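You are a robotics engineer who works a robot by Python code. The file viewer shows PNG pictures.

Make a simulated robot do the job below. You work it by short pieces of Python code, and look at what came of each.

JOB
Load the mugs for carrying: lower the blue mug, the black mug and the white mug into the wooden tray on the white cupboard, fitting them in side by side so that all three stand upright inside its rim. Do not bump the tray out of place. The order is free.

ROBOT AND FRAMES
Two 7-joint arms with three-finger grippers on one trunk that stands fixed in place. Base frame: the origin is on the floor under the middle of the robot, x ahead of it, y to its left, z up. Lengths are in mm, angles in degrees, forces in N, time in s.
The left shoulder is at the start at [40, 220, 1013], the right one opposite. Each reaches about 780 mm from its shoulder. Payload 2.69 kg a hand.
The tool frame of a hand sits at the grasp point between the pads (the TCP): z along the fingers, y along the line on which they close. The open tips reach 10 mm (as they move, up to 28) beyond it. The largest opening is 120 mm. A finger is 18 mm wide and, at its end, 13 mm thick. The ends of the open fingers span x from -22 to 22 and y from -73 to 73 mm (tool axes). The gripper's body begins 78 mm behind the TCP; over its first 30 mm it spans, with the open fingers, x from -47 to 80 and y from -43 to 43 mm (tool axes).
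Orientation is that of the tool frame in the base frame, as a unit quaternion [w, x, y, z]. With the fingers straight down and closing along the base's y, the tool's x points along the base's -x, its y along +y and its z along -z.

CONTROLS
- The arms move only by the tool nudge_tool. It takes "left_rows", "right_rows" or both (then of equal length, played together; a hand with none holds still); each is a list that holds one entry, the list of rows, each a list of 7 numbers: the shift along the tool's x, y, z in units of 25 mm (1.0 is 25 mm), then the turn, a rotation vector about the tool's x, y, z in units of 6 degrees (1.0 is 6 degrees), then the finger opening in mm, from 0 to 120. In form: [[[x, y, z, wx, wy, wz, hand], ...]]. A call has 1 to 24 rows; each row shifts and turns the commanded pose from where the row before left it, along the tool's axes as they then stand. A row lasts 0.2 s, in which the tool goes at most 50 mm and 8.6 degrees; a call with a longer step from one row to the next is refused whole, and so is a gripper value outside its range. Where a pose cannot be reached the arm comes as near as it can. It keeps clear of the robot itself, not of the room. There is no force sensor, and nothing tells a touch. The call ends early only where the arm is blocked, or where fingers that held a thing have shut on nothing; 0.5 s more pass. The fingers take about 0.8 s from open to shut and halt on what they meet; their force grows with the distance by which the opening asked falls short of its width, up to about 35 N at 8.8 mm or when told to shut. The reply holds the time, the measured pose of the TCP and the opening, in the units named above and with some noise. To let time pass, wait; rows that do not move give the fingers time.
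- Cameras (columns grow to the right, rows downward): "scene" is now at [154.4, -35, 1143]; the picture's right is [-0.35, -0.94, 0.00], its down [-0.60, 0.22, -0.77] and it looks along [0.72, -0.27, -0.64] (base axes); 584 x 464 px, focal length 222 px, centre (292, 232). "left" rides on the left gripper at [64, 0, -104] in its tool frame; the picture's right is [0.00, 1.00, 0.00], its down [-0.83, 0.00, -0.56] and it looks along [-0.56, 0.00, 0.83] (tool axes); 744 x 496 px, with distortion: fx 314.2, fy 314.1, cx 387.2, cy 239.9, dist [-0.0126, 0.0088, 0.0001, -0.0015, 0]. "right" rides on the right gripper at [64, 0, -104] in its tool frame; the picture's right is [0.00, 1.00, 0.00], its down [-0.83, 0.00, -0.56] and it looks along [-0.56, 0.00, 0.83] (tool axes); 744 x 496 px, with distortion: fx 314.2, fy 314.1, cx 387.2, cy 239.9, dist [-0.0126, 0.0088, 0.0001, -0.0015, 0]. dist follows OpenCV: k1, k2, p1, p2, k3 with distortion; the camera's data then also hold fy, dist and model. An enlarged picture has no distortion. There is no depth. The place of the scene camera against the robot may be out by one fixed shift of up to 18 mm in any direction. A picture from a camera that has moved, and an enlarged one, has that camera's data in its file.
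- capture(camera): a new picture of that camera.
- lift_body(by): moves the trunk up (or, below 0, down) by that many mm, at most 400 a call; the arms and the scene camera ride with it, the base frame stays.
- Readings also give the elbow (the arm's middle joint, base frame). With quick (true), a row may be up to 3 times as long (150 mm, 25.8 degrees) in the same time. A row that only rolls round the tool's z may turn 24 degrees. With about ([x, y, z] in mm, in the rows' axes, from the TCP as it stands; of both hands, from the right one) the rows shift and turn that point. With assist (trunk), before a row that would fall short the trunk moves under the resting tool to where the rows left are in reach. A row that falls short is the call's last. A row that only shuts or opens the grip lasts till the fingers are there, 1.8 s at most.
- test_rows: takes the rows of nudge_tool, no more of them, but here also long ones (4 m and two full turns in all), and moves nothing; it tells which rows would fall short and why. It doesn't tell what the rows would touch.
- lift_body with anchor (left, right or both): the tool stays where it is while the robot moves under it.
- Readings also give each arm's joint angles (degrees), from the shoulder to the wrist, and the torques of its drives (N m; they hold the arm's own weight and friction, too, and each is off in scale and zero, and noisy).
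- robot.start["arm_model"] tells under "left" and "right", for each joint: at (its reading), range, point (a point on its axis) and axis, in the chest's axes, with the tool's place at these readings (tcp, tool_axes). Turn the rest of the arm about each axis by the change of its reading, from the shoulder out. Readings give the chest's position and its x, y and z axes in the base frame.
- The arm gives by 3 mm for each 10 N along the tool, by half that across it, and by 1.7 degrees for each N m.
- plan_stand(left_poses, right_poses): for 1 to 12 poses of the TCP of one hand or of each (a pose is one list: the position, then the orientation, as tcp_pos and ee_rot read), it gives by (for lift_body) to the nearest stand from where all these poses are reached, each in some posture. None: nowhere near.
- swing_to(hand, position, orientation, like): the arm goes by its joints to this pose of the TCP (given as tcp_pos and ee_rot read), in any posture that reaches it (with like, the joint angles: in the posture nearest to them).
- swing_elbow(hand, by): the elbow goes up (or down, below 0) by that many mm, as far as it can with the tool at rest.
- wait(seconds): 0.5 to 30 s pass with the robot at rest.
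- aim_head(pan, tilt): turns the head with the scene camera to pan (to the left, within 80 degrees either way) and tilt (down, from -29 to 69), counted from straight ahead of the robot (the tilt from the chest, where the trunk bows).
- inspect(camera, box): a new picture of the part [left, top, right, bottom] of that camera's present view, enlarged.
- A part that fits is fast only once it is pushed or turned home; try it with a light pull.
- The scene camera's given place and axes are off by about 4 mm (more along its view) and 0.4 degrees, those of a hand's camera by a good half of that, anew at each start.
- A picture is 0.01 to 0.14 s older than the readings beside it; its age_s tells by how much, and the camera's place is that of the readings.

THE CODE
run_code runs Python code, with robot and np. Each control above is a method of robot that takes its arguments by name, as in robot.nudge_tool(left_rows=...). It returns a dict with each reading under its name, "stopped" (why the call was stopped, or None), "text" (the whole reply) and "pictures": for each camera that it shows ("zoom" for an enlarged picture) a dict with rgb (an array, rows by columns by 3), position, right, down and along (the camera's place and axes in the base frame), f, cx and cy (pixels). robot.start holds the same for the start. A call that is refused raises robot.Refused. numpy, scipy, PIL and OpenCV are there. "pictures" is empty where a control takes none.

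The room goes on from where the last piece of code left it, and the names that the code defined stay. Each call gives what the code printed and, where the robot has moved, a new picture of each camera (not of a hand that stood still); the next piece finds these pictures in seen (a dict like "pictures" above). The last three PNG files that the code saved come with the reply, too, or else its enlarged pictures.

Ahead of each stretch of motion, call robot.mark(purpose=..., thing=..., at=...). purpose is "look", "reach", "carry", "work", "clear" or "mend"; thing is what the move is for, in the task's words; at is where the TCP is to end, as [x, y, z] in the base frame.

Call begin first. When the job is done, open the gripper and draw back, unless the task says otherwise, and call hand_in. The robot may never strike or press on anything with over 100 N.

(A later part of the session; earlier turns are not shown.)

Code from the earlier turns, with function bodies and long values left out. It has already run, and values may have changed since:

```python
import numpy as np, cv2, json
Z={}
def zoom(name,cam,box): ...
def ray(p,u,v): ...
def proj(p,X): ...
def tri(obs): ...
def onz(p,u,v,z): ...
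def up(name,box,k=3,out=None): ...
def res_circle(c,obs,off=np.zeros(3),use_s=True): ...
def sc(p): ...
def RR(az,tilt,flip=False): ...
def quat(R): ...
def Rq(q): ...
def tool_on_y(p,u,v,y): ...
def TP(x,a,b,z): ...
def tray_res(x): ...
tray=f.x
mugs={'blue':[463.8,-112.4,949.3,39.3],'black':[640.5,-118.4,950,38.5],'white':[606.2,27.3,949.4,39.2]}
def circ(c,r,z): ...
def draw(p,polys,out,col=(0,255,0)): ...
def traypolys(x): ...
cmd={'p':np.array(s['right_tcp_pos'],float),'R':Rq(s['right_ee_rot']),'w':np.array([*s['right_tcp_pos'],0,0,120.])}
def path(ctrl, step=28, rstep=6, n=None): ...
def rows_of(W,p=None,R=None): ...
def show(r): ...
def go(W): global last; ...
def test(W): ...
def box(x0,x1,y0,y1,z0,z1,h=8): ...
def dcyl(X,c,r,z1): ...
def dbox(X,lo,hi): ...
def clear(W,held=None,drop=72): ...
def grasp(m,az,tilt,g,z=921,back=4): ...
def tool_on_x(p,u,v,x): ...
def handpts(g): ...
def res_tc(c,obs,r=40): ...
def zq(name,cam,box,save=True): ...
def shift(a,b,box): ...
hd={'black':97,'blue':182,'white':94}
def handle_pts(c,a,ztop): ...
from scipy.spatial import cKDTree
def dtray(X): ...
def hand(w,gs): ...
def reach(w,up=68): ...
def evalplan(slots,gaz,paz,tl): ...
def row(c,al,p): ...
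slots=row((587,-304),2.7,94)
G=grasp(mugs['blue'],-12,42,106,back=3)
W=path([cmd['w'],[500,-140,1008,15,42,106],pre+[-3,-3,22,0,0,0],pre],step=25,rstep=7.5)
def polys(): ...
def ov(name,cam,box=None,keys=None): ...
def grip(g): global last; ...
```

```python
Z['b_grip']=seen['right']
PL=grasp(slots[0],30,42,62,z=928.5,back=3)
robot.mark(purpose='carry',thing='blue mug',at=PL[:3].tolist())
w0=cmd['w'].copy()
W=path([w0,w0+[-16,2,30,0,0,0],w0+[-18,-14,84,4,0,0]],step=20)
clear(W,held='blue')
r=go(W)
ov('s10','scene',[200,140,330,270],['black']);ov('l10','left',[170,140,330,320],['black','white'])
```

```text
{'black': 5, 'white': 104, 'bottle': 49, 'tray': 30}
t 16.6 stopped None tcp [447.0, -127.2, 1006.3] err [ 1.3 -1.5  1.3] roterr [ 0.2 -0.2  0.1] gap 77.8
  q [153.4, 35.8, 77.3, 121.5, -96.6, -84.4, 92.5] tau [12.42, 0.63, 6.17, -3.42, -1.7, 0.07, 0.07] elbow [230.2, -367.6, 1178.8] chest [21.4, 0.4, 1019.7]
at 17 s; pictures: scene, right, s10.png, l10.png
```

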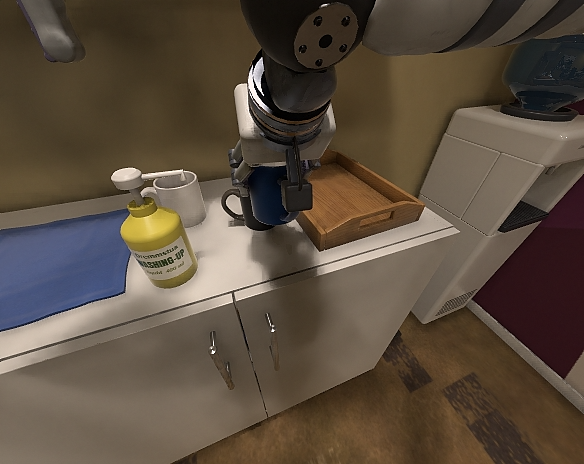

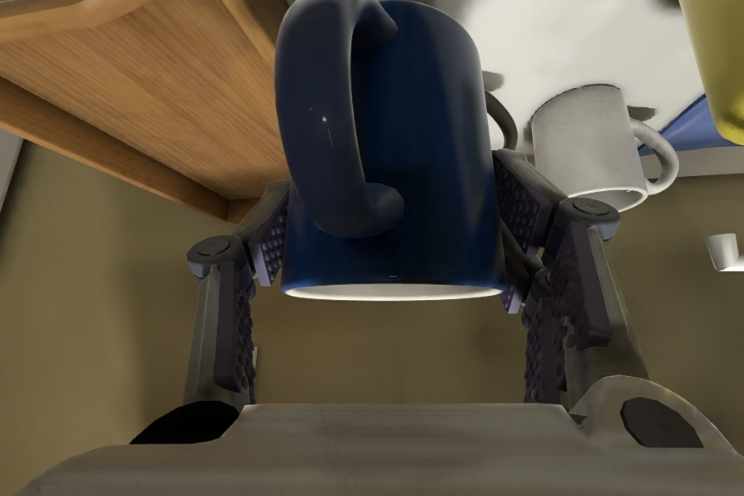

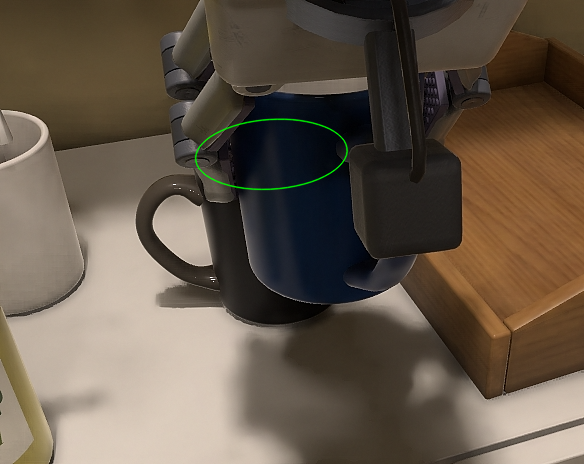

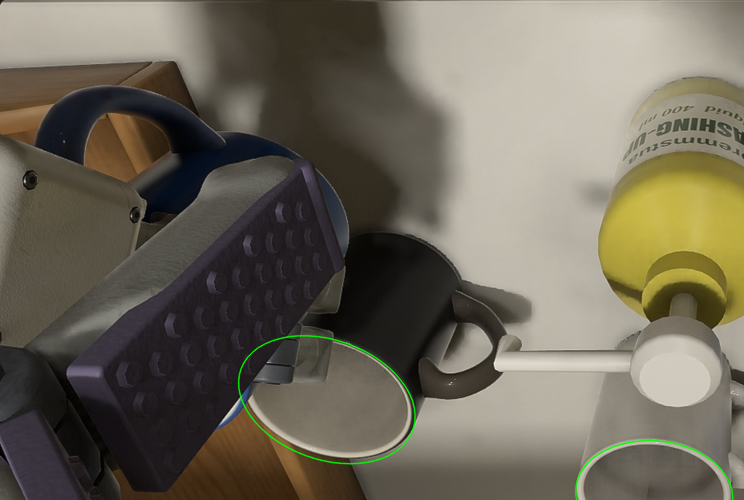

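```python
w0=cmd['w'].copy()
W=path([w0,[455,-265,1008,8,42,62],PL+[-6,0,62,0,0,0],PL+[0,0,16,0,0,0]],step=27)
print(W.round(0));clear(W,held='blue')
t=robot.test_rows(right_rows=[rows_of(W)])['text'];print(t)
if t.startswith('every row'):
    r=go(W)
    zq('s11','scene',[250,110,440,260]);zq('l11','left',[40,160,340,380])
```

```text
[[ 446. -134. 1005.   -7.   42.   62.]
 [ 448. -151. 1005.   -5.   42.   62.]
 [ 453. -175. 1006.   -2.   42.   62.]
 [ 461. -199. 1006.    1.   42.   62.]
 [ 472. -222. 1005.    5.   42.   62.]
 [ 486. -243. 1005.    8.   42.   62.]
 [ 505. -259. 1004.   12.   42.   62.]
 [ 526. -272. 1002.   15.   42.   62.]
 [ 550. -280. 1000.   18.   42.   62.]
 [ 575. -285.  998.   20.   42.   62.]
 [ 599. -289.  995.   23.   42.   62.]
 [ 624. -293.  990.   25.   42.   62.]
 [ 647. -297.  981.   27.   42.   62.]
 [ 667. -300.  967.   29.   42.   62.]
 [ 676. -301.  953.   30.   42.   62.]
 [ 678. -301.  944.   30.   42.   62.]]
{'black': 20, 'white': 142, 'bottle': 66, 'tray': 14}
every row is in reach
t 20.5 stopped None tcp [680.4, -304.5, 944.0] err [ 2.1 -3.4 -0.5] roterr [-0.  -0.1 -0.1] gap 77.8
  q [124.1, 36.7, 83.5, 41.8, -65.2, -60.5, -28.6] tau [18.87, -0.61, 6.24, 0.06, 0.49, 1.28, 0.07] elbow [285.3, -372.7, 1064.9] chest [21.7, 0.3, 1019.3]
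at 20 s; pictures: scene, right, s11.png, l11.png
```

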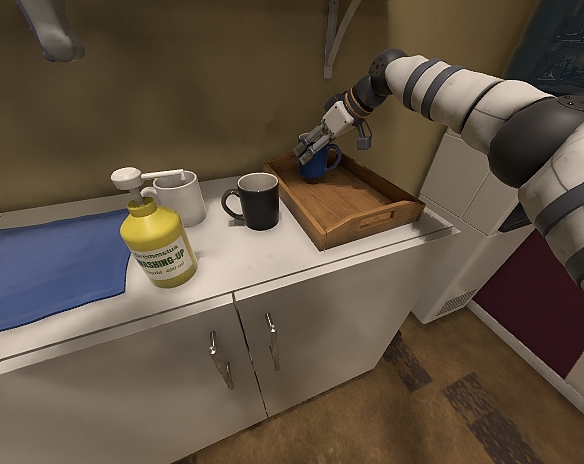

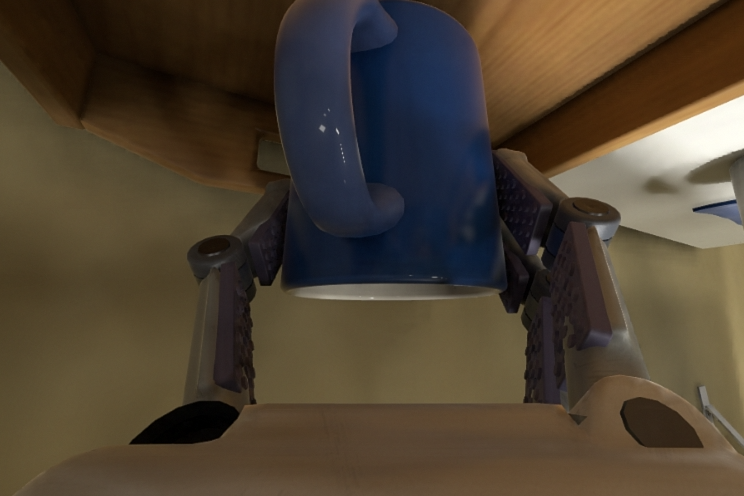

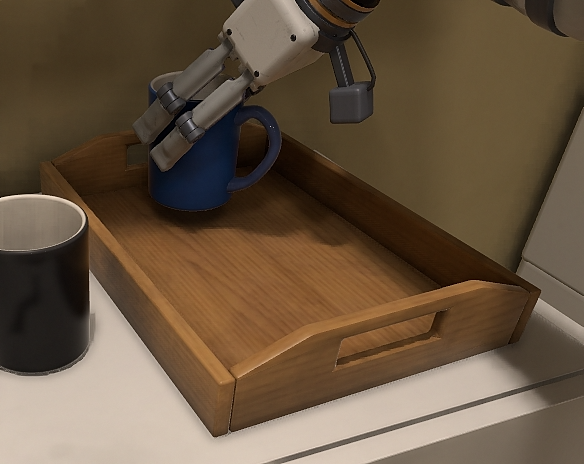

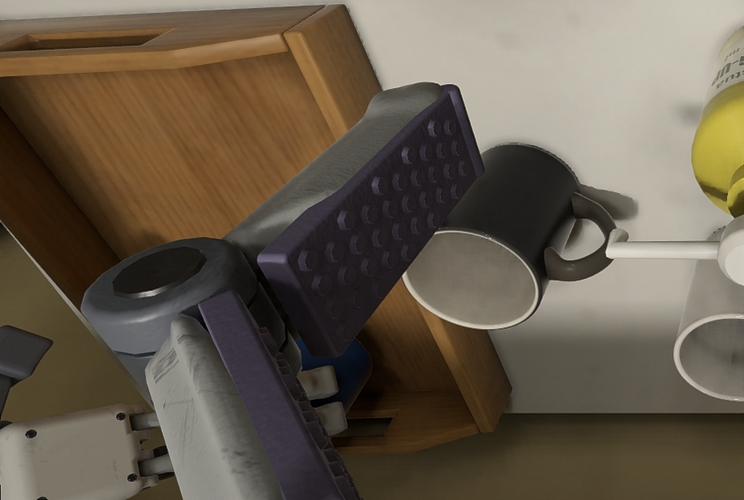

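```python
Z['rc']=seen['right']
print('floor FR',tri([(Z['rc'],98,54),(Z['r5'],345,312)]),'top',tri([(Z['rc'],80,122),(Z['r5'],305,417)]))
for z in (856,858,860,862): print(z,onz(Z['rc'],98,54,z),onz(Z['r5'],345,312,z),onz(Z['rc'],600,78,z),onz(Z['rc'],700,14,z),onz(Z['r6'],526,254,z))
print('NL bottom',tri([(Z['b_grip'],122,6),(Z['r2'],595,36)]),tri([(Z['b_grip'],122,6),(Z['r2'],595,36),(Z['l1'],107,48)]))
print('NL top',tri([(Z['b_grip'],96,114),(Z['r2'],599,68),(Z['l1'],70,74)]))
print(TP(tray,100,113,860),TP(tray,50,113,860))
```

```text
floor FR (array([ 759.3, -420.8,  855.3]), [2.5, 2.5]) top (array([ 779. , -428.4,  880.9]), [0.2, 0.2])
856 [ 754.2 -420.4  856. ] [ 762.6 -420.9  856. ] [ 641.1 -199.4  856. ] [ 602.2 -201.5  856. ] [ 751.6 -196.1  856. ]
858 [ 751.3 -419.5  858. ] [ 759.5 -419.5  858. ] [ 640.1 -202.1  858. ] [ 601.9 -204.1  858. ] [ 748.5 -196.1  858. ]
860 [ 748.4 -418.5  860. ] [ 756.4 -418.2  860. ] [ 639.  -204.8  860. ] [ 601.5 -206.8  860. ] [ 745.5 -196.2  860. ]
862 [ 745.5 -417.6  862. ] [ 753.3 -416.8  862. ] [ 638.  -207.5  862. ] [ 601.1 -209.4  862. ] [ 742.5 -196.3  862. ]
NL bottom (array([ 415.3, -195.6,  850.3]), [1.2, 1.2]) (array([ 414.3, -195.9,  851.8]), [1.7, 1.6, 1.8])
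NL top (array([ 414.4, -195.2,  893.3]), [0.4, 1.0, 0.8])
[ 684.44862517 -194.0527304   860.        ] [ 634.50369852 -196.39885529  860.        ]
at 20 s; pictures: none, as the robot has not moved
```

```python
PL[2]=925.5
r=go(path([cmd['w'],PL],n=4))
zq('s11','scene',[275,130,365,200])
```

```text
t 21.5 stopped None tcp [678.2, -303.6, 930.3] err [-0.1 -2.5  4.8] roterr [ 0.1 -0.4 -0.1] gap 77.8
  q [122.7, 38.3, 82.8, 44.8, -65.2, -57.8, -28.1] tau [13.11, -0.94, 3.16, 1.2, 0.22, -0.44, 0.11] elbow [284.1, -376.7, 1059.4] chest [21.0, 0.4, 1019.6]
at 21 s; pictures: scene, right, s11.png
```

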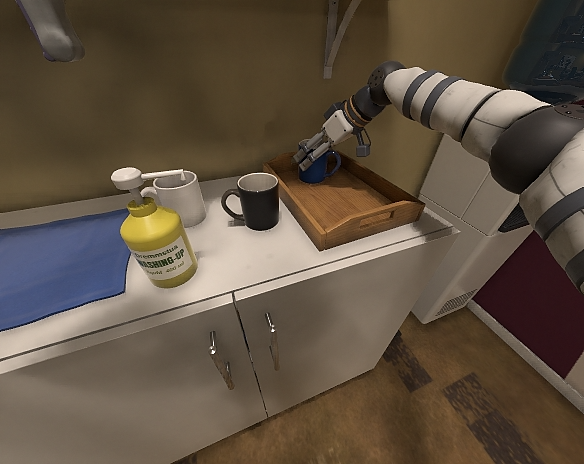

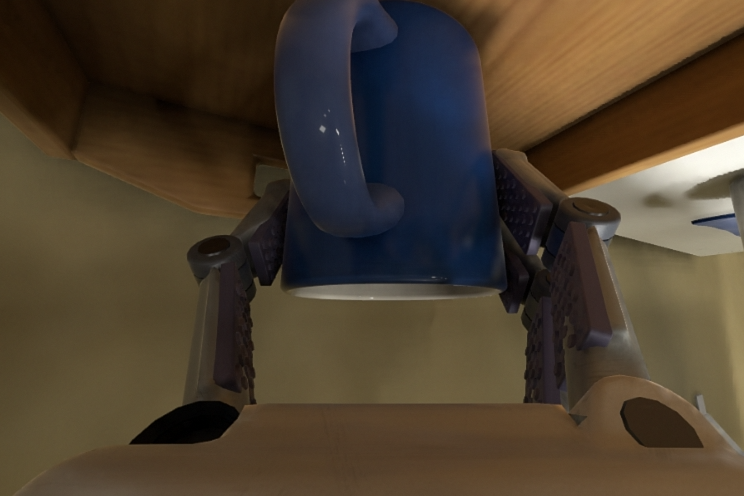

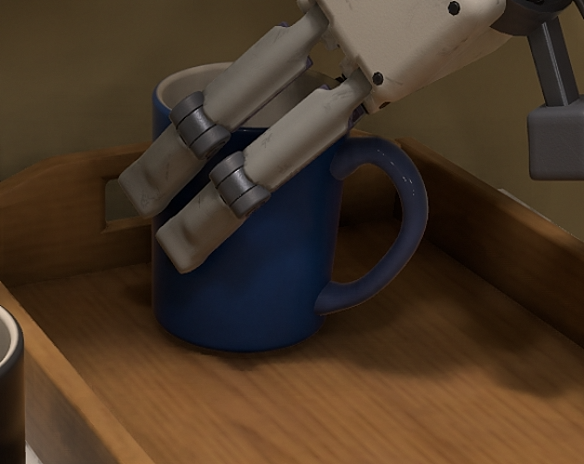

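```python
mugs['blue']=[681,-302,956,40]
w0=cmd['w'].copy();w1=w0+[0,0,4,0,0,0];w1[5]=110
G=grasp(mugs['black'],48,33,110,back=3)
pre=G+[-12,-13,58,0,0,0]
Wf=path([w1,w1+[-12,-7,82,0,0,0],[575,-215,1015,42,36,110],pre+[0,-8,15,0,0,0],pre],step=27)
print(Wf.round(0));clear(Wf)
t=robot.test_rows(right_rows=[rows_of(Wf)])['text'];print(t)
if t.startswith('every row'):
    robot.mark(purpose='clear',thing='blue mug',at=w1[:3].tolist())
    go([w1,w1])
    assert last['right_finger_gap']>100
    robot.mark(purpose='reach',thing='black mug',at=G[:3].tolist())
    r=go(Wf)
    ov('s10','scene',[200,110,400,270]);ov('l10','left',[170,180,340,350],['black','white']);ov('r10','right',None,['black','white'])
```

```text
[[ 677. -302.  938.   30.   42.  110.]
 [ 673. -302.  955.   30.   42.  110.]
 [ 665. -299.  979.   31.   42.  110.]
 [ 651. -290.  999.   32.   41.  110.]
 [ 634. -275. 1011.   34.   40.  110.]
 [ 616. -257. 1013.   37.   39.  110.]
 [ 598. -238. 1013.   39.   38.  110.]
 [ 581. -218. 1012.   41.   36.  110.]
 [ 565. -198. 1009.   43.   35.  110.]
 [ 551. -177. 1003.   45.   34.  110.]
 [ 539. -155.  995.   47.   34.  110.]
 [ 533. -142.  986.   48.   33.  110.]
 [ 532. -137.  979.   48.   33.  110.]]
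{'blue': 9, 'black': 25, 'white': 114, 'bottle': 77, 'tray': 29}
every row is in reach
t 22.3 stopped None tcp [678.9, -302.5, 930.4] err [ 0.6 -1.4  0.9] roterr [ 0.2  0.1 -0.1] gap 109.6
  q [122.8, 37.7, 82.8, 43.8, -64.8, -58.5, -28.3] tau [16.64, -0.1, 5.27, -0.22, 0.27, 0.9, 0.12] elbow [283.1, -376.9, 1058.3] chest [21.5, 0.4, 1019.3]
t 25.4 stopped None tcp [531.5, -138.8, 980.1] err [-0.3 -1.9  1.1] roterr [ 0.1 -0.1 -0.4] gap 109.6
  q [137.9, 43.4, 80.3, 89.5, -69.7, -65.8, -1.8] tau [13.85, -0.29, 6.8, -1.13, -0.21, 0.9, 0.1] elbow [246.0, -400.9, 1112.6] chest [21.4, 0.4, 1019.3]
at 25 s; pictures: scene, right, s10.png, l10.png, r10.png
```

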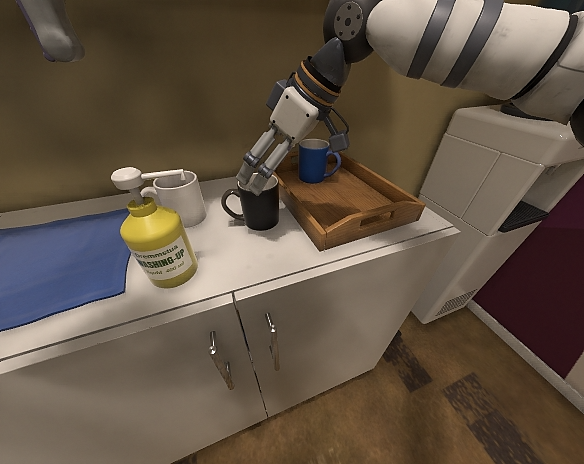

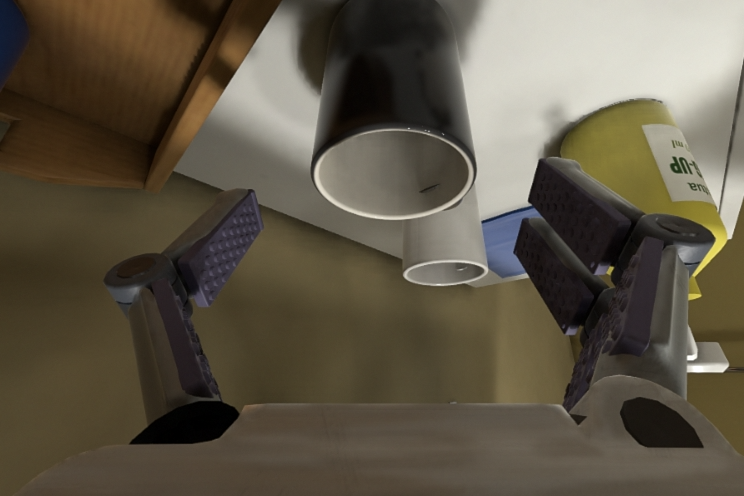

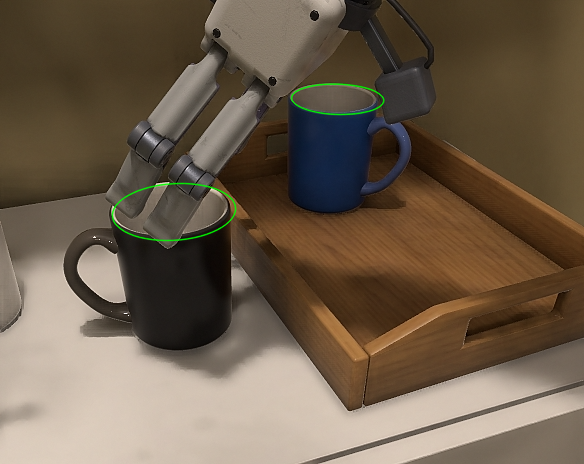

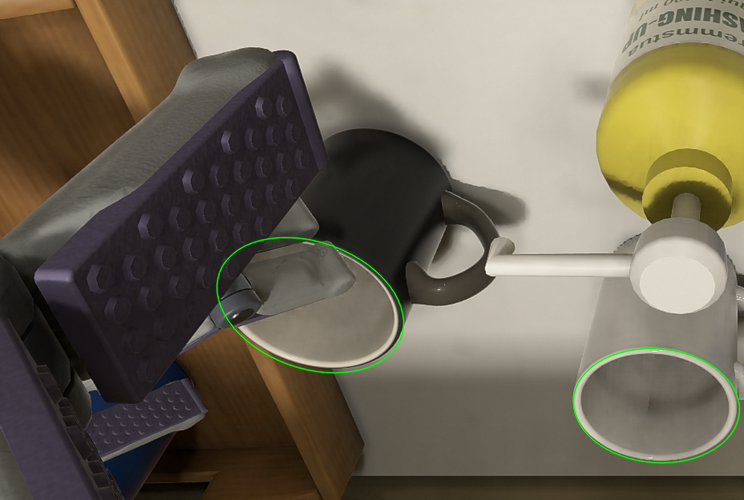

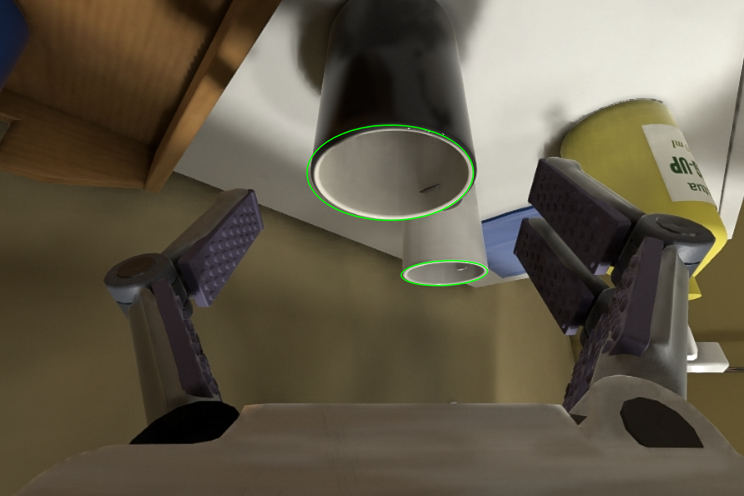

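```python
G[:2]+=[-0.7,1.5]
robot.mark(purpose='reach',thing='black mug',at=G[:3].tolist())
r=go(path([cmd['w'],G],step=18))
ov('s10','scene',[200,140,330,250],['black']);ov('l10','left',[170,180,340,350],['black','white'])
```

```text
t 27.1 stopped None tcp [545.0, -123.7, 921.7] err [ 1.9 -1.3  0.7] roterr [ 0.2 -0.1 -0.2] gap 109.6
  q [131.9, 41.8, 77.8, 90.9, -74.5, -58.4, -0.1] tau [14.65, 0.11, 6.97, -0.75, -0.22, 0.93, 0.12] elbow [260.4, -393.2, 1091.7] chest [21.4, 0.4, 1019.3]
at 27 s; pictures: scene, right, s10.png, l10.png
```

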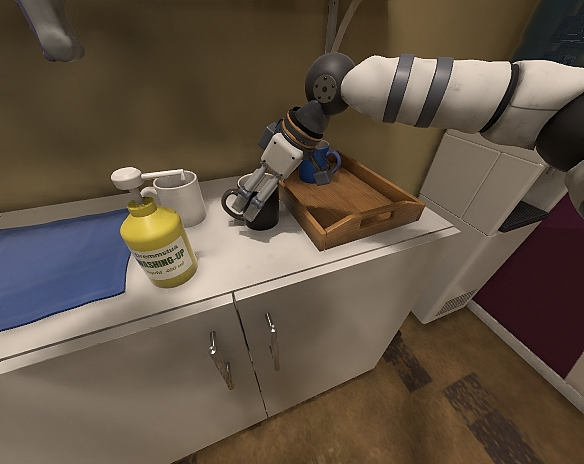

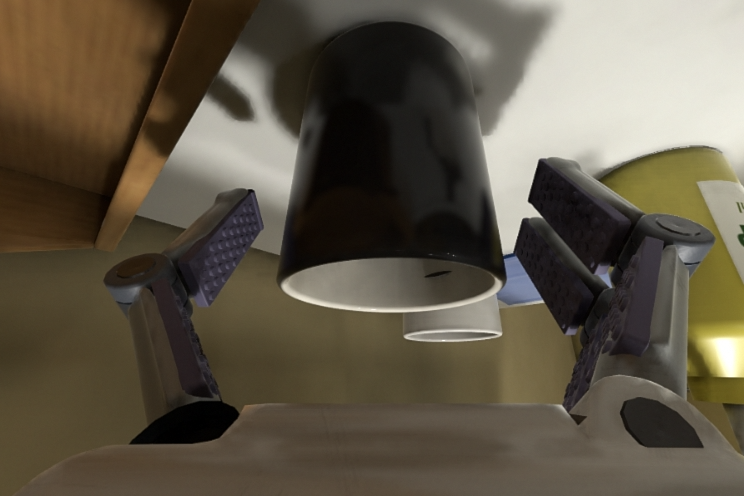

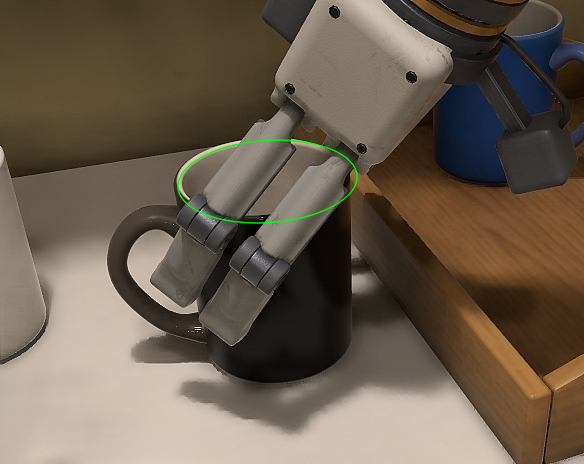

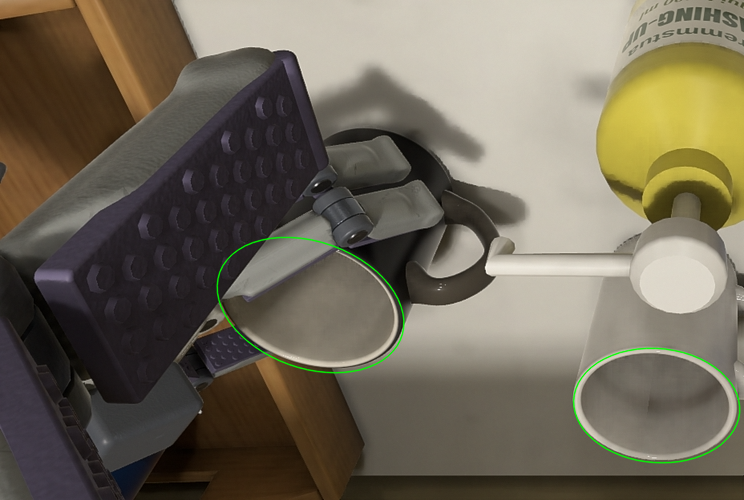

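```python
r=grip(62);zg=r['right_tcp_pos'][2]
for z in (915,925): print('blue handle',onz(sc(Z['s11']),428,205,z))
print('blue axis', onz(sc(Z['s11']),243,335,860))
hd['blue']=221
PL=grasp((585,-301),5,33,62,z=zg+8,back=2)
w0=cmd['w'].copy()
W=path([w0,w0+[0,0,100,0,0,0],PL+[-12,12,85,0,0,0],PL+[0,0,14,0,0,0]],step=22)
print(W.round(0));clear(W,held='black')
BH=cKDTree(handle_pts(mugs['blue'],221,956))
def held_check(W,rel,others,OH):
    a=b=c=e=999
    for w in W:
        H=handle_pts(w,w[3]+rel,w[2]+25);B=np.vstack([circ(w,40,w[2]+z) for z in range(-70,26,10)])
        a=min(a,min(dcyl(H,mugs[k],40,mugs[k][2]) for k in others));b=min(b,dtray(H));c=min(c,OH.query(np.vstack([B,H]))[0].min());e=min(e,OH.query(hand(w,(78,98)))[0].min())
    print('handle-mugs %.0f handle-tray %.0f mug-handles %.0f hand-handles %.0f'%(a,b,c,e))
held_check(W,43,['blue','white'],BH);test(W)
```

```text
t 28.0 stopped None tcp [545.2, -123.8, 921.9] err [ 2.1 -1.4  0.9] roterr [ 0.2 -0.2 -0.3] gap 78.1
  q [132.0, 41.8, 77.8, 91.0, -74.6, -58.3, 0.0] tau [13.66, 0.05, 6.93, -0.43, 0.04, 0.71, 0.1] elbow [260.4, -393.2, 1091.7] chest [21.5, 0.3, 1019.3]
blue handle [ 650.1 -364.5  915. ]
blue handle [ 628.6 -350.4  925. ]
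blue axis [ 670.9 -295.4  860. ]
[[ 543. -123.  928.   48.   33.   62.]
 [ 543. -124.  943.   48.   33.   62.]
 [ 544. -128.  964.   47.   33.   62.]
 [ 545. -136.  984.   45.   33.   62.]
 [ 548. -149. 1001.   41.   33.   62.]
 [ 551. -168. 1012.   36.   33.   62.]
 [ 554. -189. 1017.   31.   33.   62.]
 [ 558. -210. 1018.   25.   33.   62.]
 [ 562. -231. 1015.   20.   33.   62.]
 [ 566. -252. 1009.   15.   33.   62.]
 [ 570. -270.  999.   11.   33.   62.]
 [ 575. -285.  983.    7.   33.   62.]
 [ 579. -296.  965.    6.   33.   62.]
 [ 582. -300.  951.    5.   33.   62.]
 [ 583. -301.  944.    5.   33.   62.]]
{'blue': 18, 'white': 84, 'bottle': 87, 'tray': 21}
handle-mugs 25 handle-tray 50 mug-handles 17 hand-handles 12
every row is in reach
at 28 s; pictures: scene, right
```

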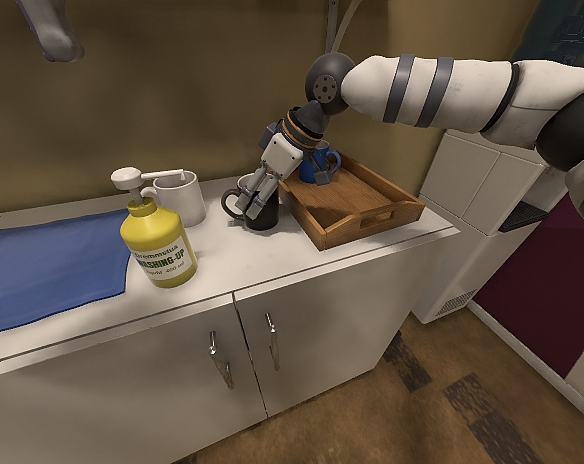

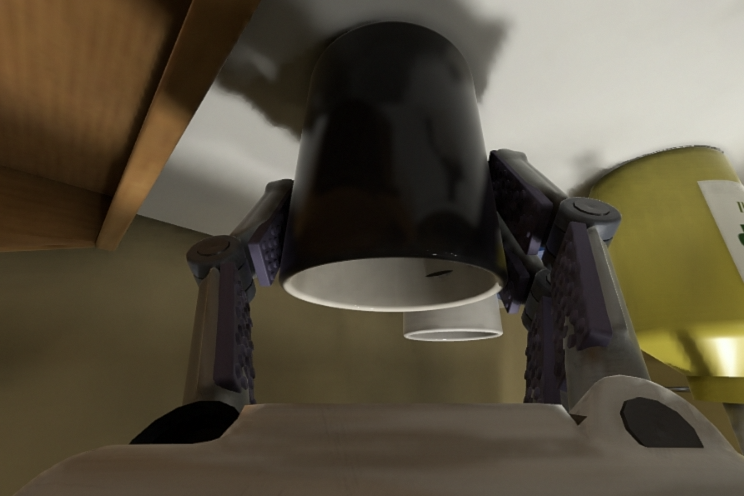

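```python
robot.mark(purpose='carry',thing='black mug',at=PL[:3].tolist())
r=go(W)
ov('s10','scene',[255,110,425,255],['blue'])
```

```text
t 31.4 stopped None tcp [585.1, -304.0, 943.6] err [ 2.1 -2.8 -0.3] roterr [ 0.2 -0.  -0. ] gap 78.1
  q [142.0, 50.9, 66.9, 85.3, -86.7, -63.5, 29.3] tau [15.3, -2.28, 7.72, -1.36, -0.7, 1.23, 0.17] elbow [224.6, -430.3, 1105.4] chest [22.7, -0.2, 1019.4]
at 31 s; pictures: scene, right, s10.png
```

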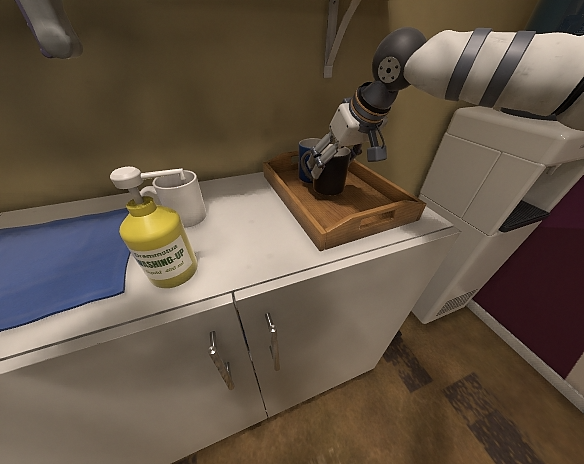

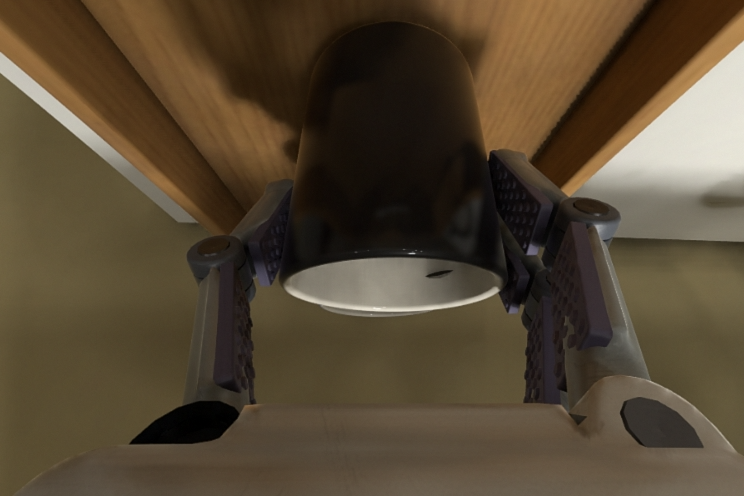

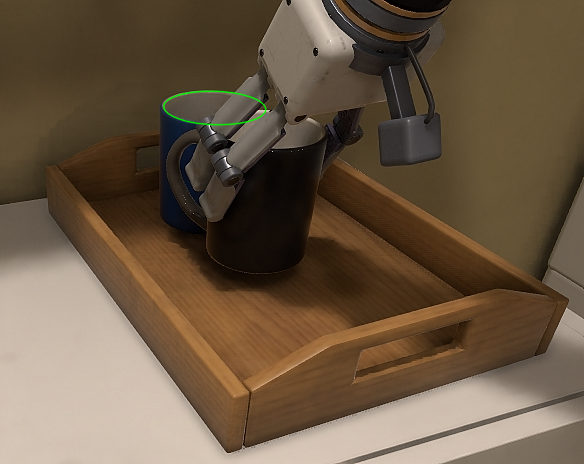

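```python
PL[2]=929
r=go(path([cmd['w'],PL],n=4))
ov('s10','scene',[255,110,425,255],['blue'])
```

```text
t 32.5 stopped None tcp [583.9, -301.8, 930.9] err [ 0.9 -0.6  1.9] roterr [ 0.2 -0.  -0. ] gap 78.1
  q [139.5, 51.8, 68.1, 86.9, -89.1, -62.5, 30.9] tau [14.3, -2.5, 6.53, -0.84, -0.53, 0.81, 0.17] elbow [221.0, -434.5, 1097.2] chest [21.3, 2.0, 1020.4]
at 33 s; pictures: scene, right, s10.png
```

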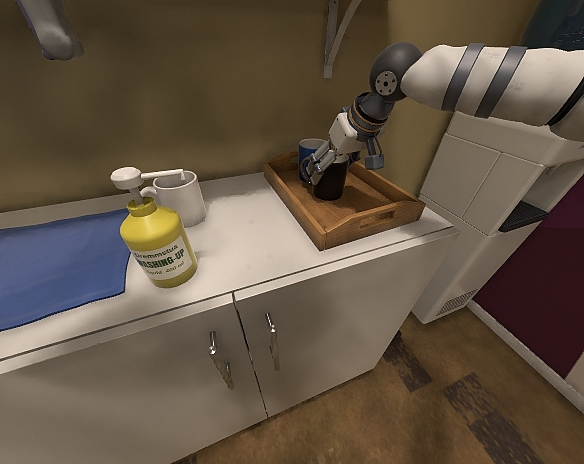

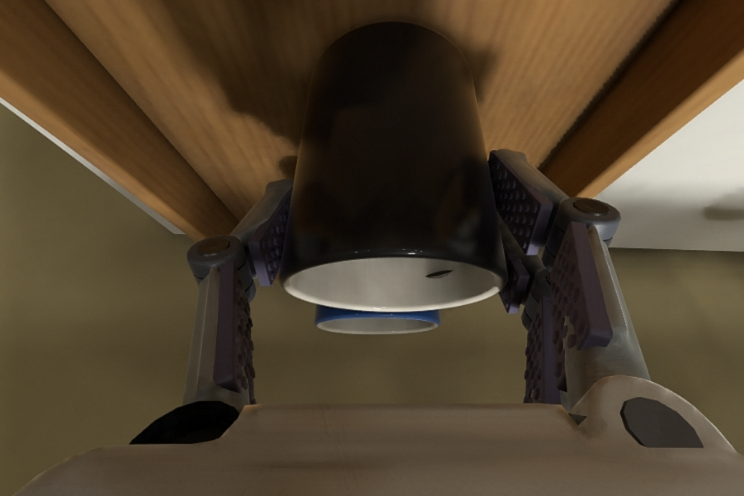

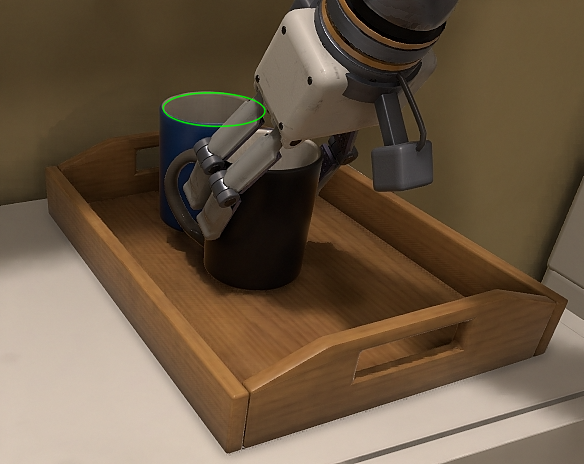

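```python
mugs['black']=[586,-302,955,40]
w0=cmd['w'].copy();w1=w0.copy();w1[5]=102
G=grasp(mugs['white'],56,38,112,back=3)
pre=G+[-8,-14,58,0,0,0]
Wf=path([w1,w1+[-16,-1,100,0,0,0],[585,-150,1010,45,37,112],pre+[0,-10,14,0,0,0],pre],step=29)
Wf[:,5]=np.where(np.arange(len(Wf))<5,102,112)
print(Wf.round(0));clear(Wf);clear([pre,G])
t=robot.test_rows(right_rows=[rows_of(Wf)])['text'];print(t)
```

```text
[[ 582. -301.  938.    5.   33.  102.]
 [ 579. -300.  957.    5.   33.  102.]
 [ 575. -293.  985.    7.   33.  102.]
 [ 573. -277. 1008.   12.   34.  102.]
 [ 573. -255. 1019.   17.   34.  102.]
 [ 575. -232. 1020.   23.   35.  112.]
 [ 578. -209. 1017.   29.   35.  112.]
 [ 581. -183. 1014.   35.   36.  112.]
 [ 584. -155. 1011.   41.   37.  112.]
 [ 587. -127. 1007.   45.   37.  112.]
 [ 590.  -99. 1004.   48.   37.  112.]
 [ 593.  -70. 1001.   51.   38.  112.]
 [ 596.  -42.  997.   53.   38.  112.]
 [ 599.  -14.  991.   55.   38.  112.]
 [ 600.    3.  985.   56.   38.  112.]
 [ 601.   11.  979.   56.   38.  112.]]
{'blue': 53, 'black': 8, 'white': 24, 'bottle': 28, 'tray': 42}
{'blue': 184, 'black': 156, 'white': 16, 'bottle': 24, 'tray': 108}
every row is in reach
at 33 s; pictures: scene
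```

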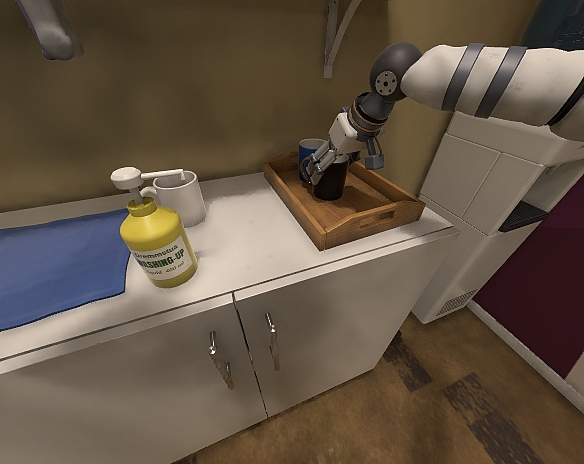

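```python
robot.mark(purpose='clear',thing='black mug',at=w1[:3].tolist())
grip(102)
assert last['right_finger_gap']>97
robot.mark(purpose='reach',thing='white mug',at=G[:3].tolist())
r=go(Wf)
ov('s10','scene',[120,80,430,290]);ov('l10','left',[230,200,430,370],['white']);ov('r10','right',None,['white'])
```

```text
t 33.5 stopped None tcp [583.4, -301.0, 929.7] err [0.4 0.2 0.7] roterr [ 0.2 -0.1 -0. ] gap 101.8
  q [139.5, 51.8, 67.9, 87.1, -89.3, -62.4, 31.0] tau [13.64, -2.46, 6.95, -1.33, -0.54, 0.77, 0.11] elbow [221.1, -434.0, 1098.4] chest [21.7, 2.0, 1020.2]
t 37.2 stopped None tcp [602.7, 9.1, 980.1] err [ 1.9 -1.8  1.1] roterr [-0.2  0.  -0.3] gap 111.4
  q [129.9, 14.1, 84.1, 56.8, -65.2, -62.0, -14.3] tau [16.33, 1.1, 5.62, -1.25, 0.07, 1.0, 0.08] elbow [315.8, -264.9, 1104.9] chest [21.5, 1.2, 1022.1]
at 37 s; pictures: scene, right, s10.png, l10.png, r10.png
```

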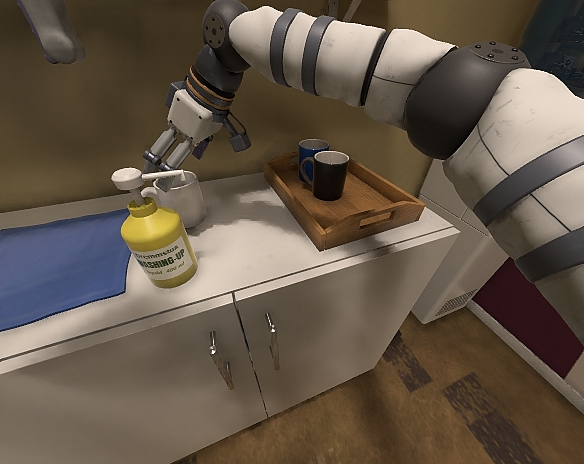

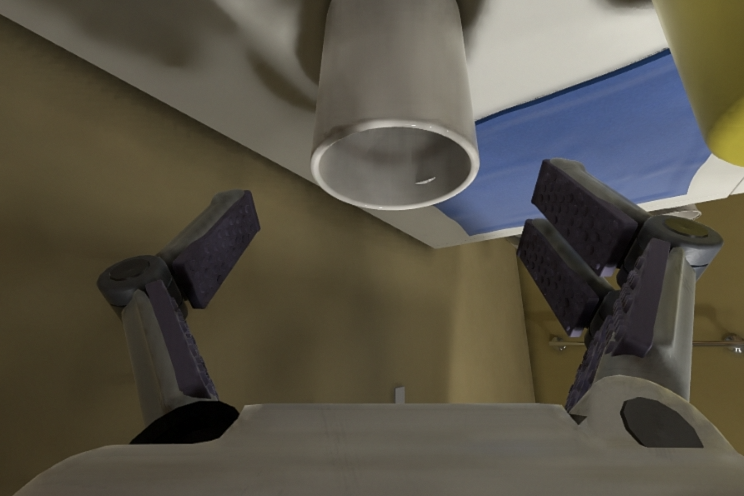

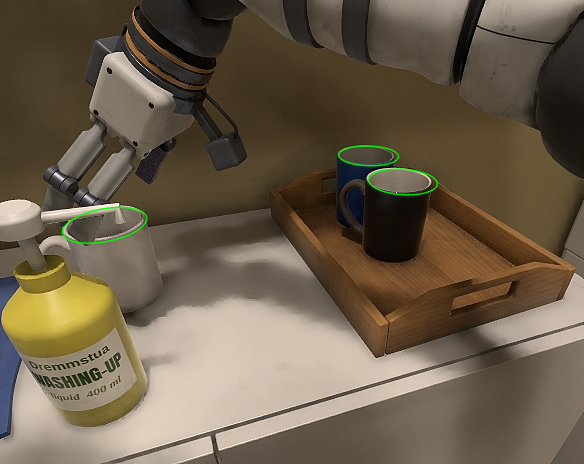

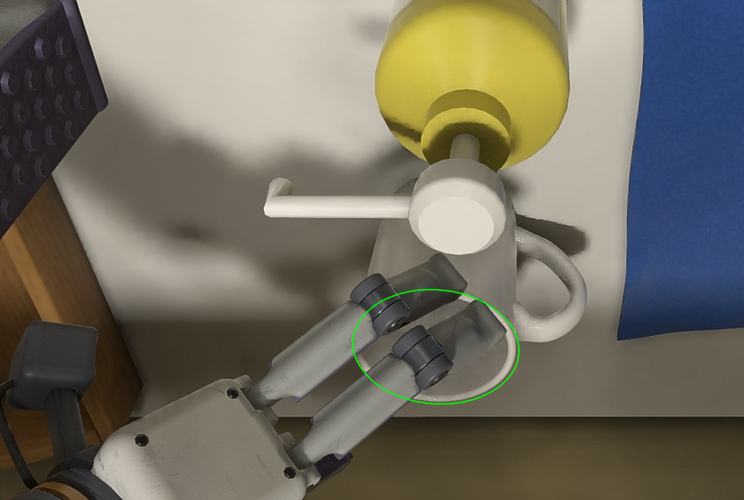

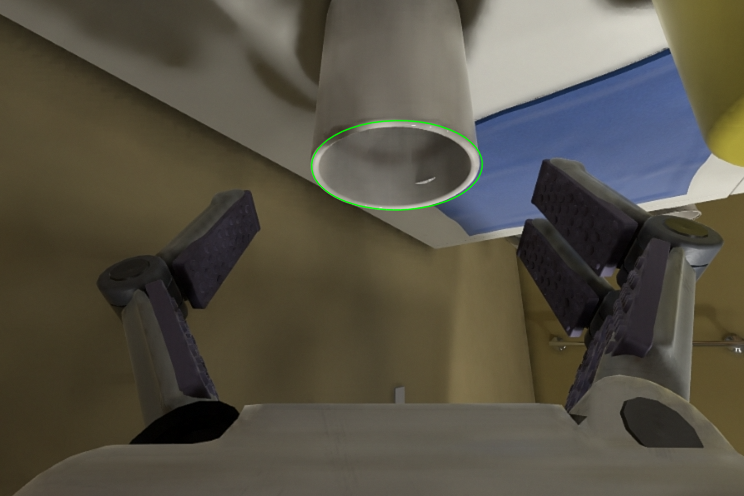

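```python
G[:2]+=[-0.7,0.7]
robot.mark(purpose='reach',thing='white mug',at=G[:3].tolist())
r=go(path([cmd['w'],G],step=18))
ov('l10','left',[230,200,430,370],['white'])
```

```text
t 38.8 stopped None tcp [609.4, 25.2, 921.8] err [ 1.3 -0.4  0.8] roterr [-0.2  0.  -0.3] gap 111.4
  q [124.4, 12.6, 82.4, 58.0, -68.6, -55.7, -13.2] tau [16.71, 1.26, 6.04, -0.99, 0.06, 0.82, 0.06] elbow [323.3, -255.3, 1079.0] chest [20.5, -0.4, 1020.8]
at 39 s; pictures: scene, right, l10.png
```

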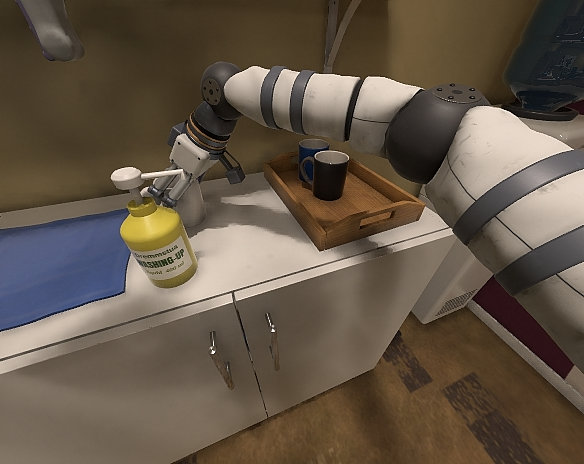

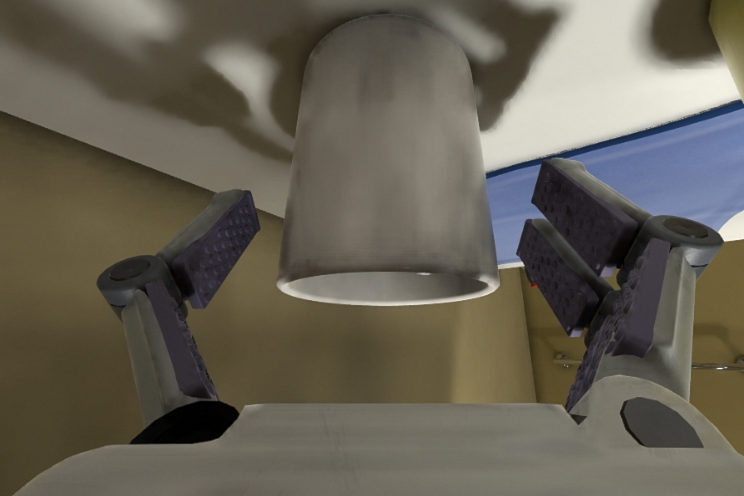

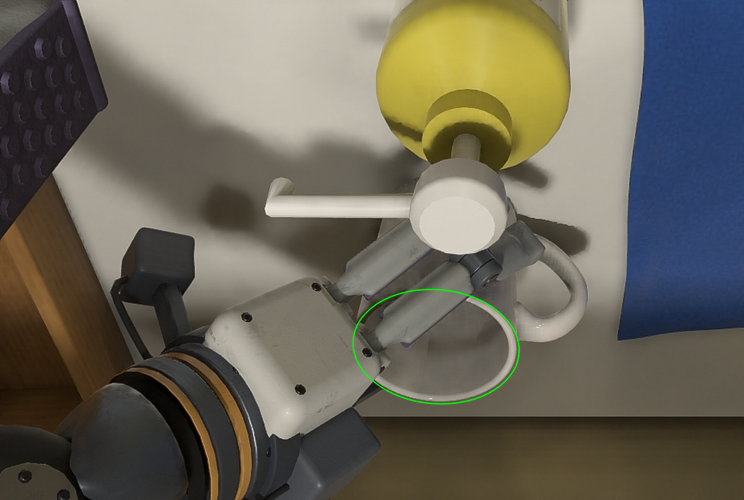

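```python
r=grip(62);zg=r['right_tcp_pos'][2]
PL=grasp((492,-305),15,38,62,z=zg+7,back=2)
w0=cmd['w'].copy()
W=path([w0,w0+[0,-8,65,0,0,0],[548,-135,1008,45,38,62],PL+[0,10,92,0,0,0],PL+[0,0,14,0,0,0]],step=26)
print(W.round(0));clear(W,held='white')
held_check(W,36,['blue','black'],cKDTree(handle_pts(mugs['black'],48,955)));test(W)
```

```text
t 39.9 stopped None tcp [609.1, 26.1, 922.1] err [1.  0.5 1.1] roterr [-0.  -0.  -0.3] gap 77.9
  q [124.4, 12.7, 82.4, 58.1, -68.6, -55.6, -13.2] tau [16.29, 0.68, 5.52, 0.04, 0.18, 0.64, 0.08] elbow [322.0, -257.7, 1074.4] chest [20.5, -0.5, 1020.8]
[[ 608.   24.  929.   56.   38.   62.]
 [ 607.   19.  945.   56.   38.   62.]
 [ 603.    6.  967.   55.   38.   62.]
 [ 596.  -13.  982.   54.   38.   62.]
 [ 588.  -34.  992.   52.   38.   62.]
 [ 579.  -58.  997.   51.   38.   62.]
 [ 569.  -81. 1000.   49.   38.   62.]
 [ 560. -104. 1003.   46.   38.   62.]
 [ 551. -128. 1006.   44.   38.   62.]
 [ 542. -152. 1009.   40.   38.   62.]
 [ 534. -175. 1011.   37.   38.   62.]
 [ 525. -199. 1013.   33.   38.   62.]
 [ 516. -223. 1015.   29.   38.   62.]
 [ 508. -247. 1013.   24.   38.   62.]
 [ 500. -269. 1006.   20.   38.   62.]
 [ 494. -288.  990.   17.   38.   62.]
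 [ 491. -300.  968.   15.   38.   62.]
 [ 490. -304.  951.   15.   38.   62.]
 [ 490. -306.  943.   15.   38.   62.]]
{'blue': 101, 'black': 12, 'bottle': 42, 'tray': 19}
handle-mugs 24 handle-tray 47 mug-handles 61 hand-handles 70
every row is in reach
at 40 s; pictures: scene, right
```

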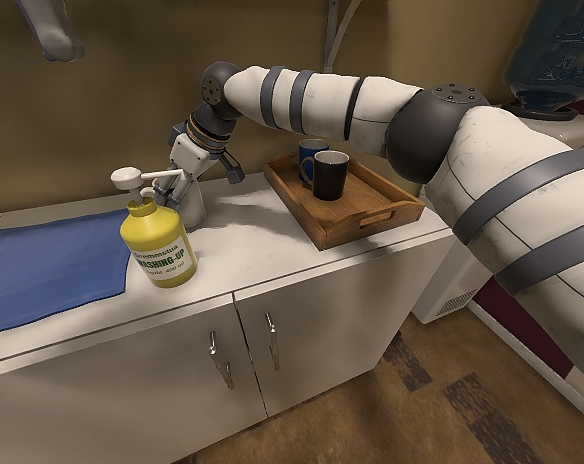

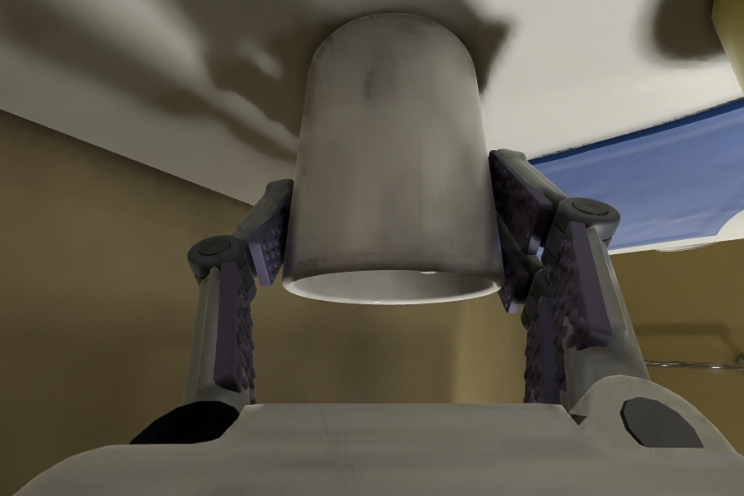

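```python
robot.mark(purpose='carry',thing='white mug',at=PL[:3].tolist())
W=path([w0,w0+[0,-8,65,0,0,0],[544,-135,1008,45,38,62],PL+[-5,10,92,0,0,0],PL+[0,0,14,0,0,0]],step=26)
clear(W,held='white')
r=go(W)
ov('s10','scene',[255,110,435,260],['blue','black']);zq('l11','left',[20,140,260,360])
```

```text
{'blue': 104, 'black': 16, 'bottle': 42, 'tray': 18}
t 44.2 stopped None tcp [491.2, -307.7, 943.1] err [ 1.1 -2.2  0. ] roterr [-0.1 -0.3 -0.1] gap 77.9
  q [146.2, 72.6, 70.1, 113.2, -92.2, -64.2, 27.5] tau [11.79, -3.91, 8.05, -1.46, -0.65, 1.19, 0.08] elbow [138.7, -491.1, 1069.7] chest [20.7, -0.5, 1020.8]
at 44 s; pictures: scene, right, s10.png, l11.png
```

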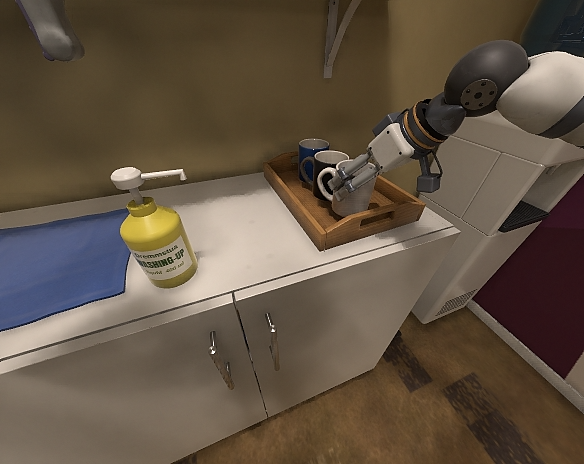

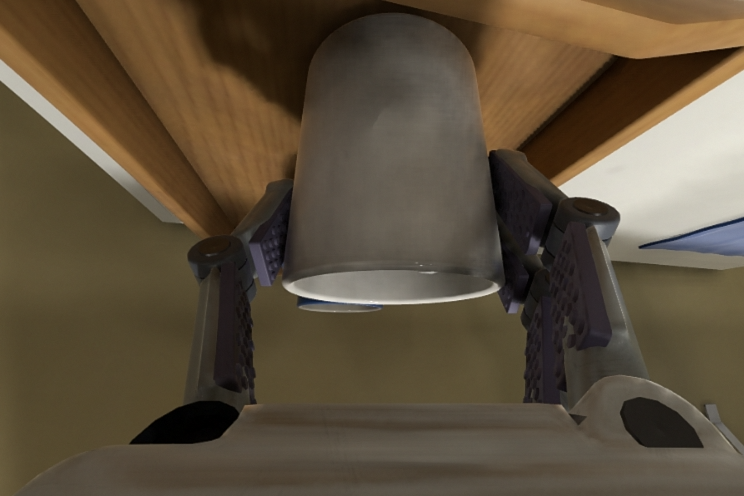

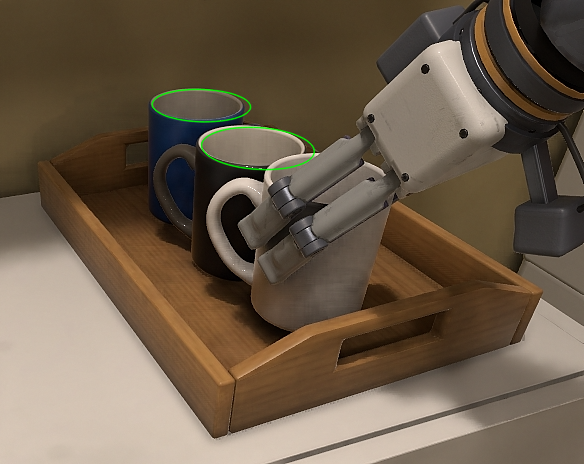

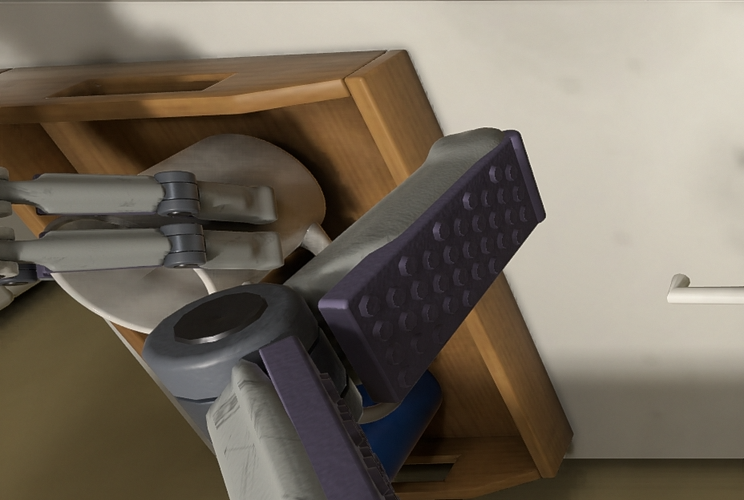

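```python
PL[2]=928.5
r=go(path([cmd['w'],PL],n=4))
ov('s10','scene',[255,110,435,260],['blue','black'])
```

```text
t 45.1 stopped None tcp [490.6, -305.6, 931.5] err [ 0.5 -0.1  3. ] roterr [-0.  -0.2 -0.1] gap 77.9
  q [145.1, 73.1, 69.1, 113.9, -93.6, -62.5, 28.0] tau [9.39, -3.51, 6.07, -0.15, -0.41, 0.5, 0.08] elbow [137.2, -491.9, 1068.8] chest [20.4, -0.3, 1020.9]
at 45 s; pictures: scene, right, s10.png
```

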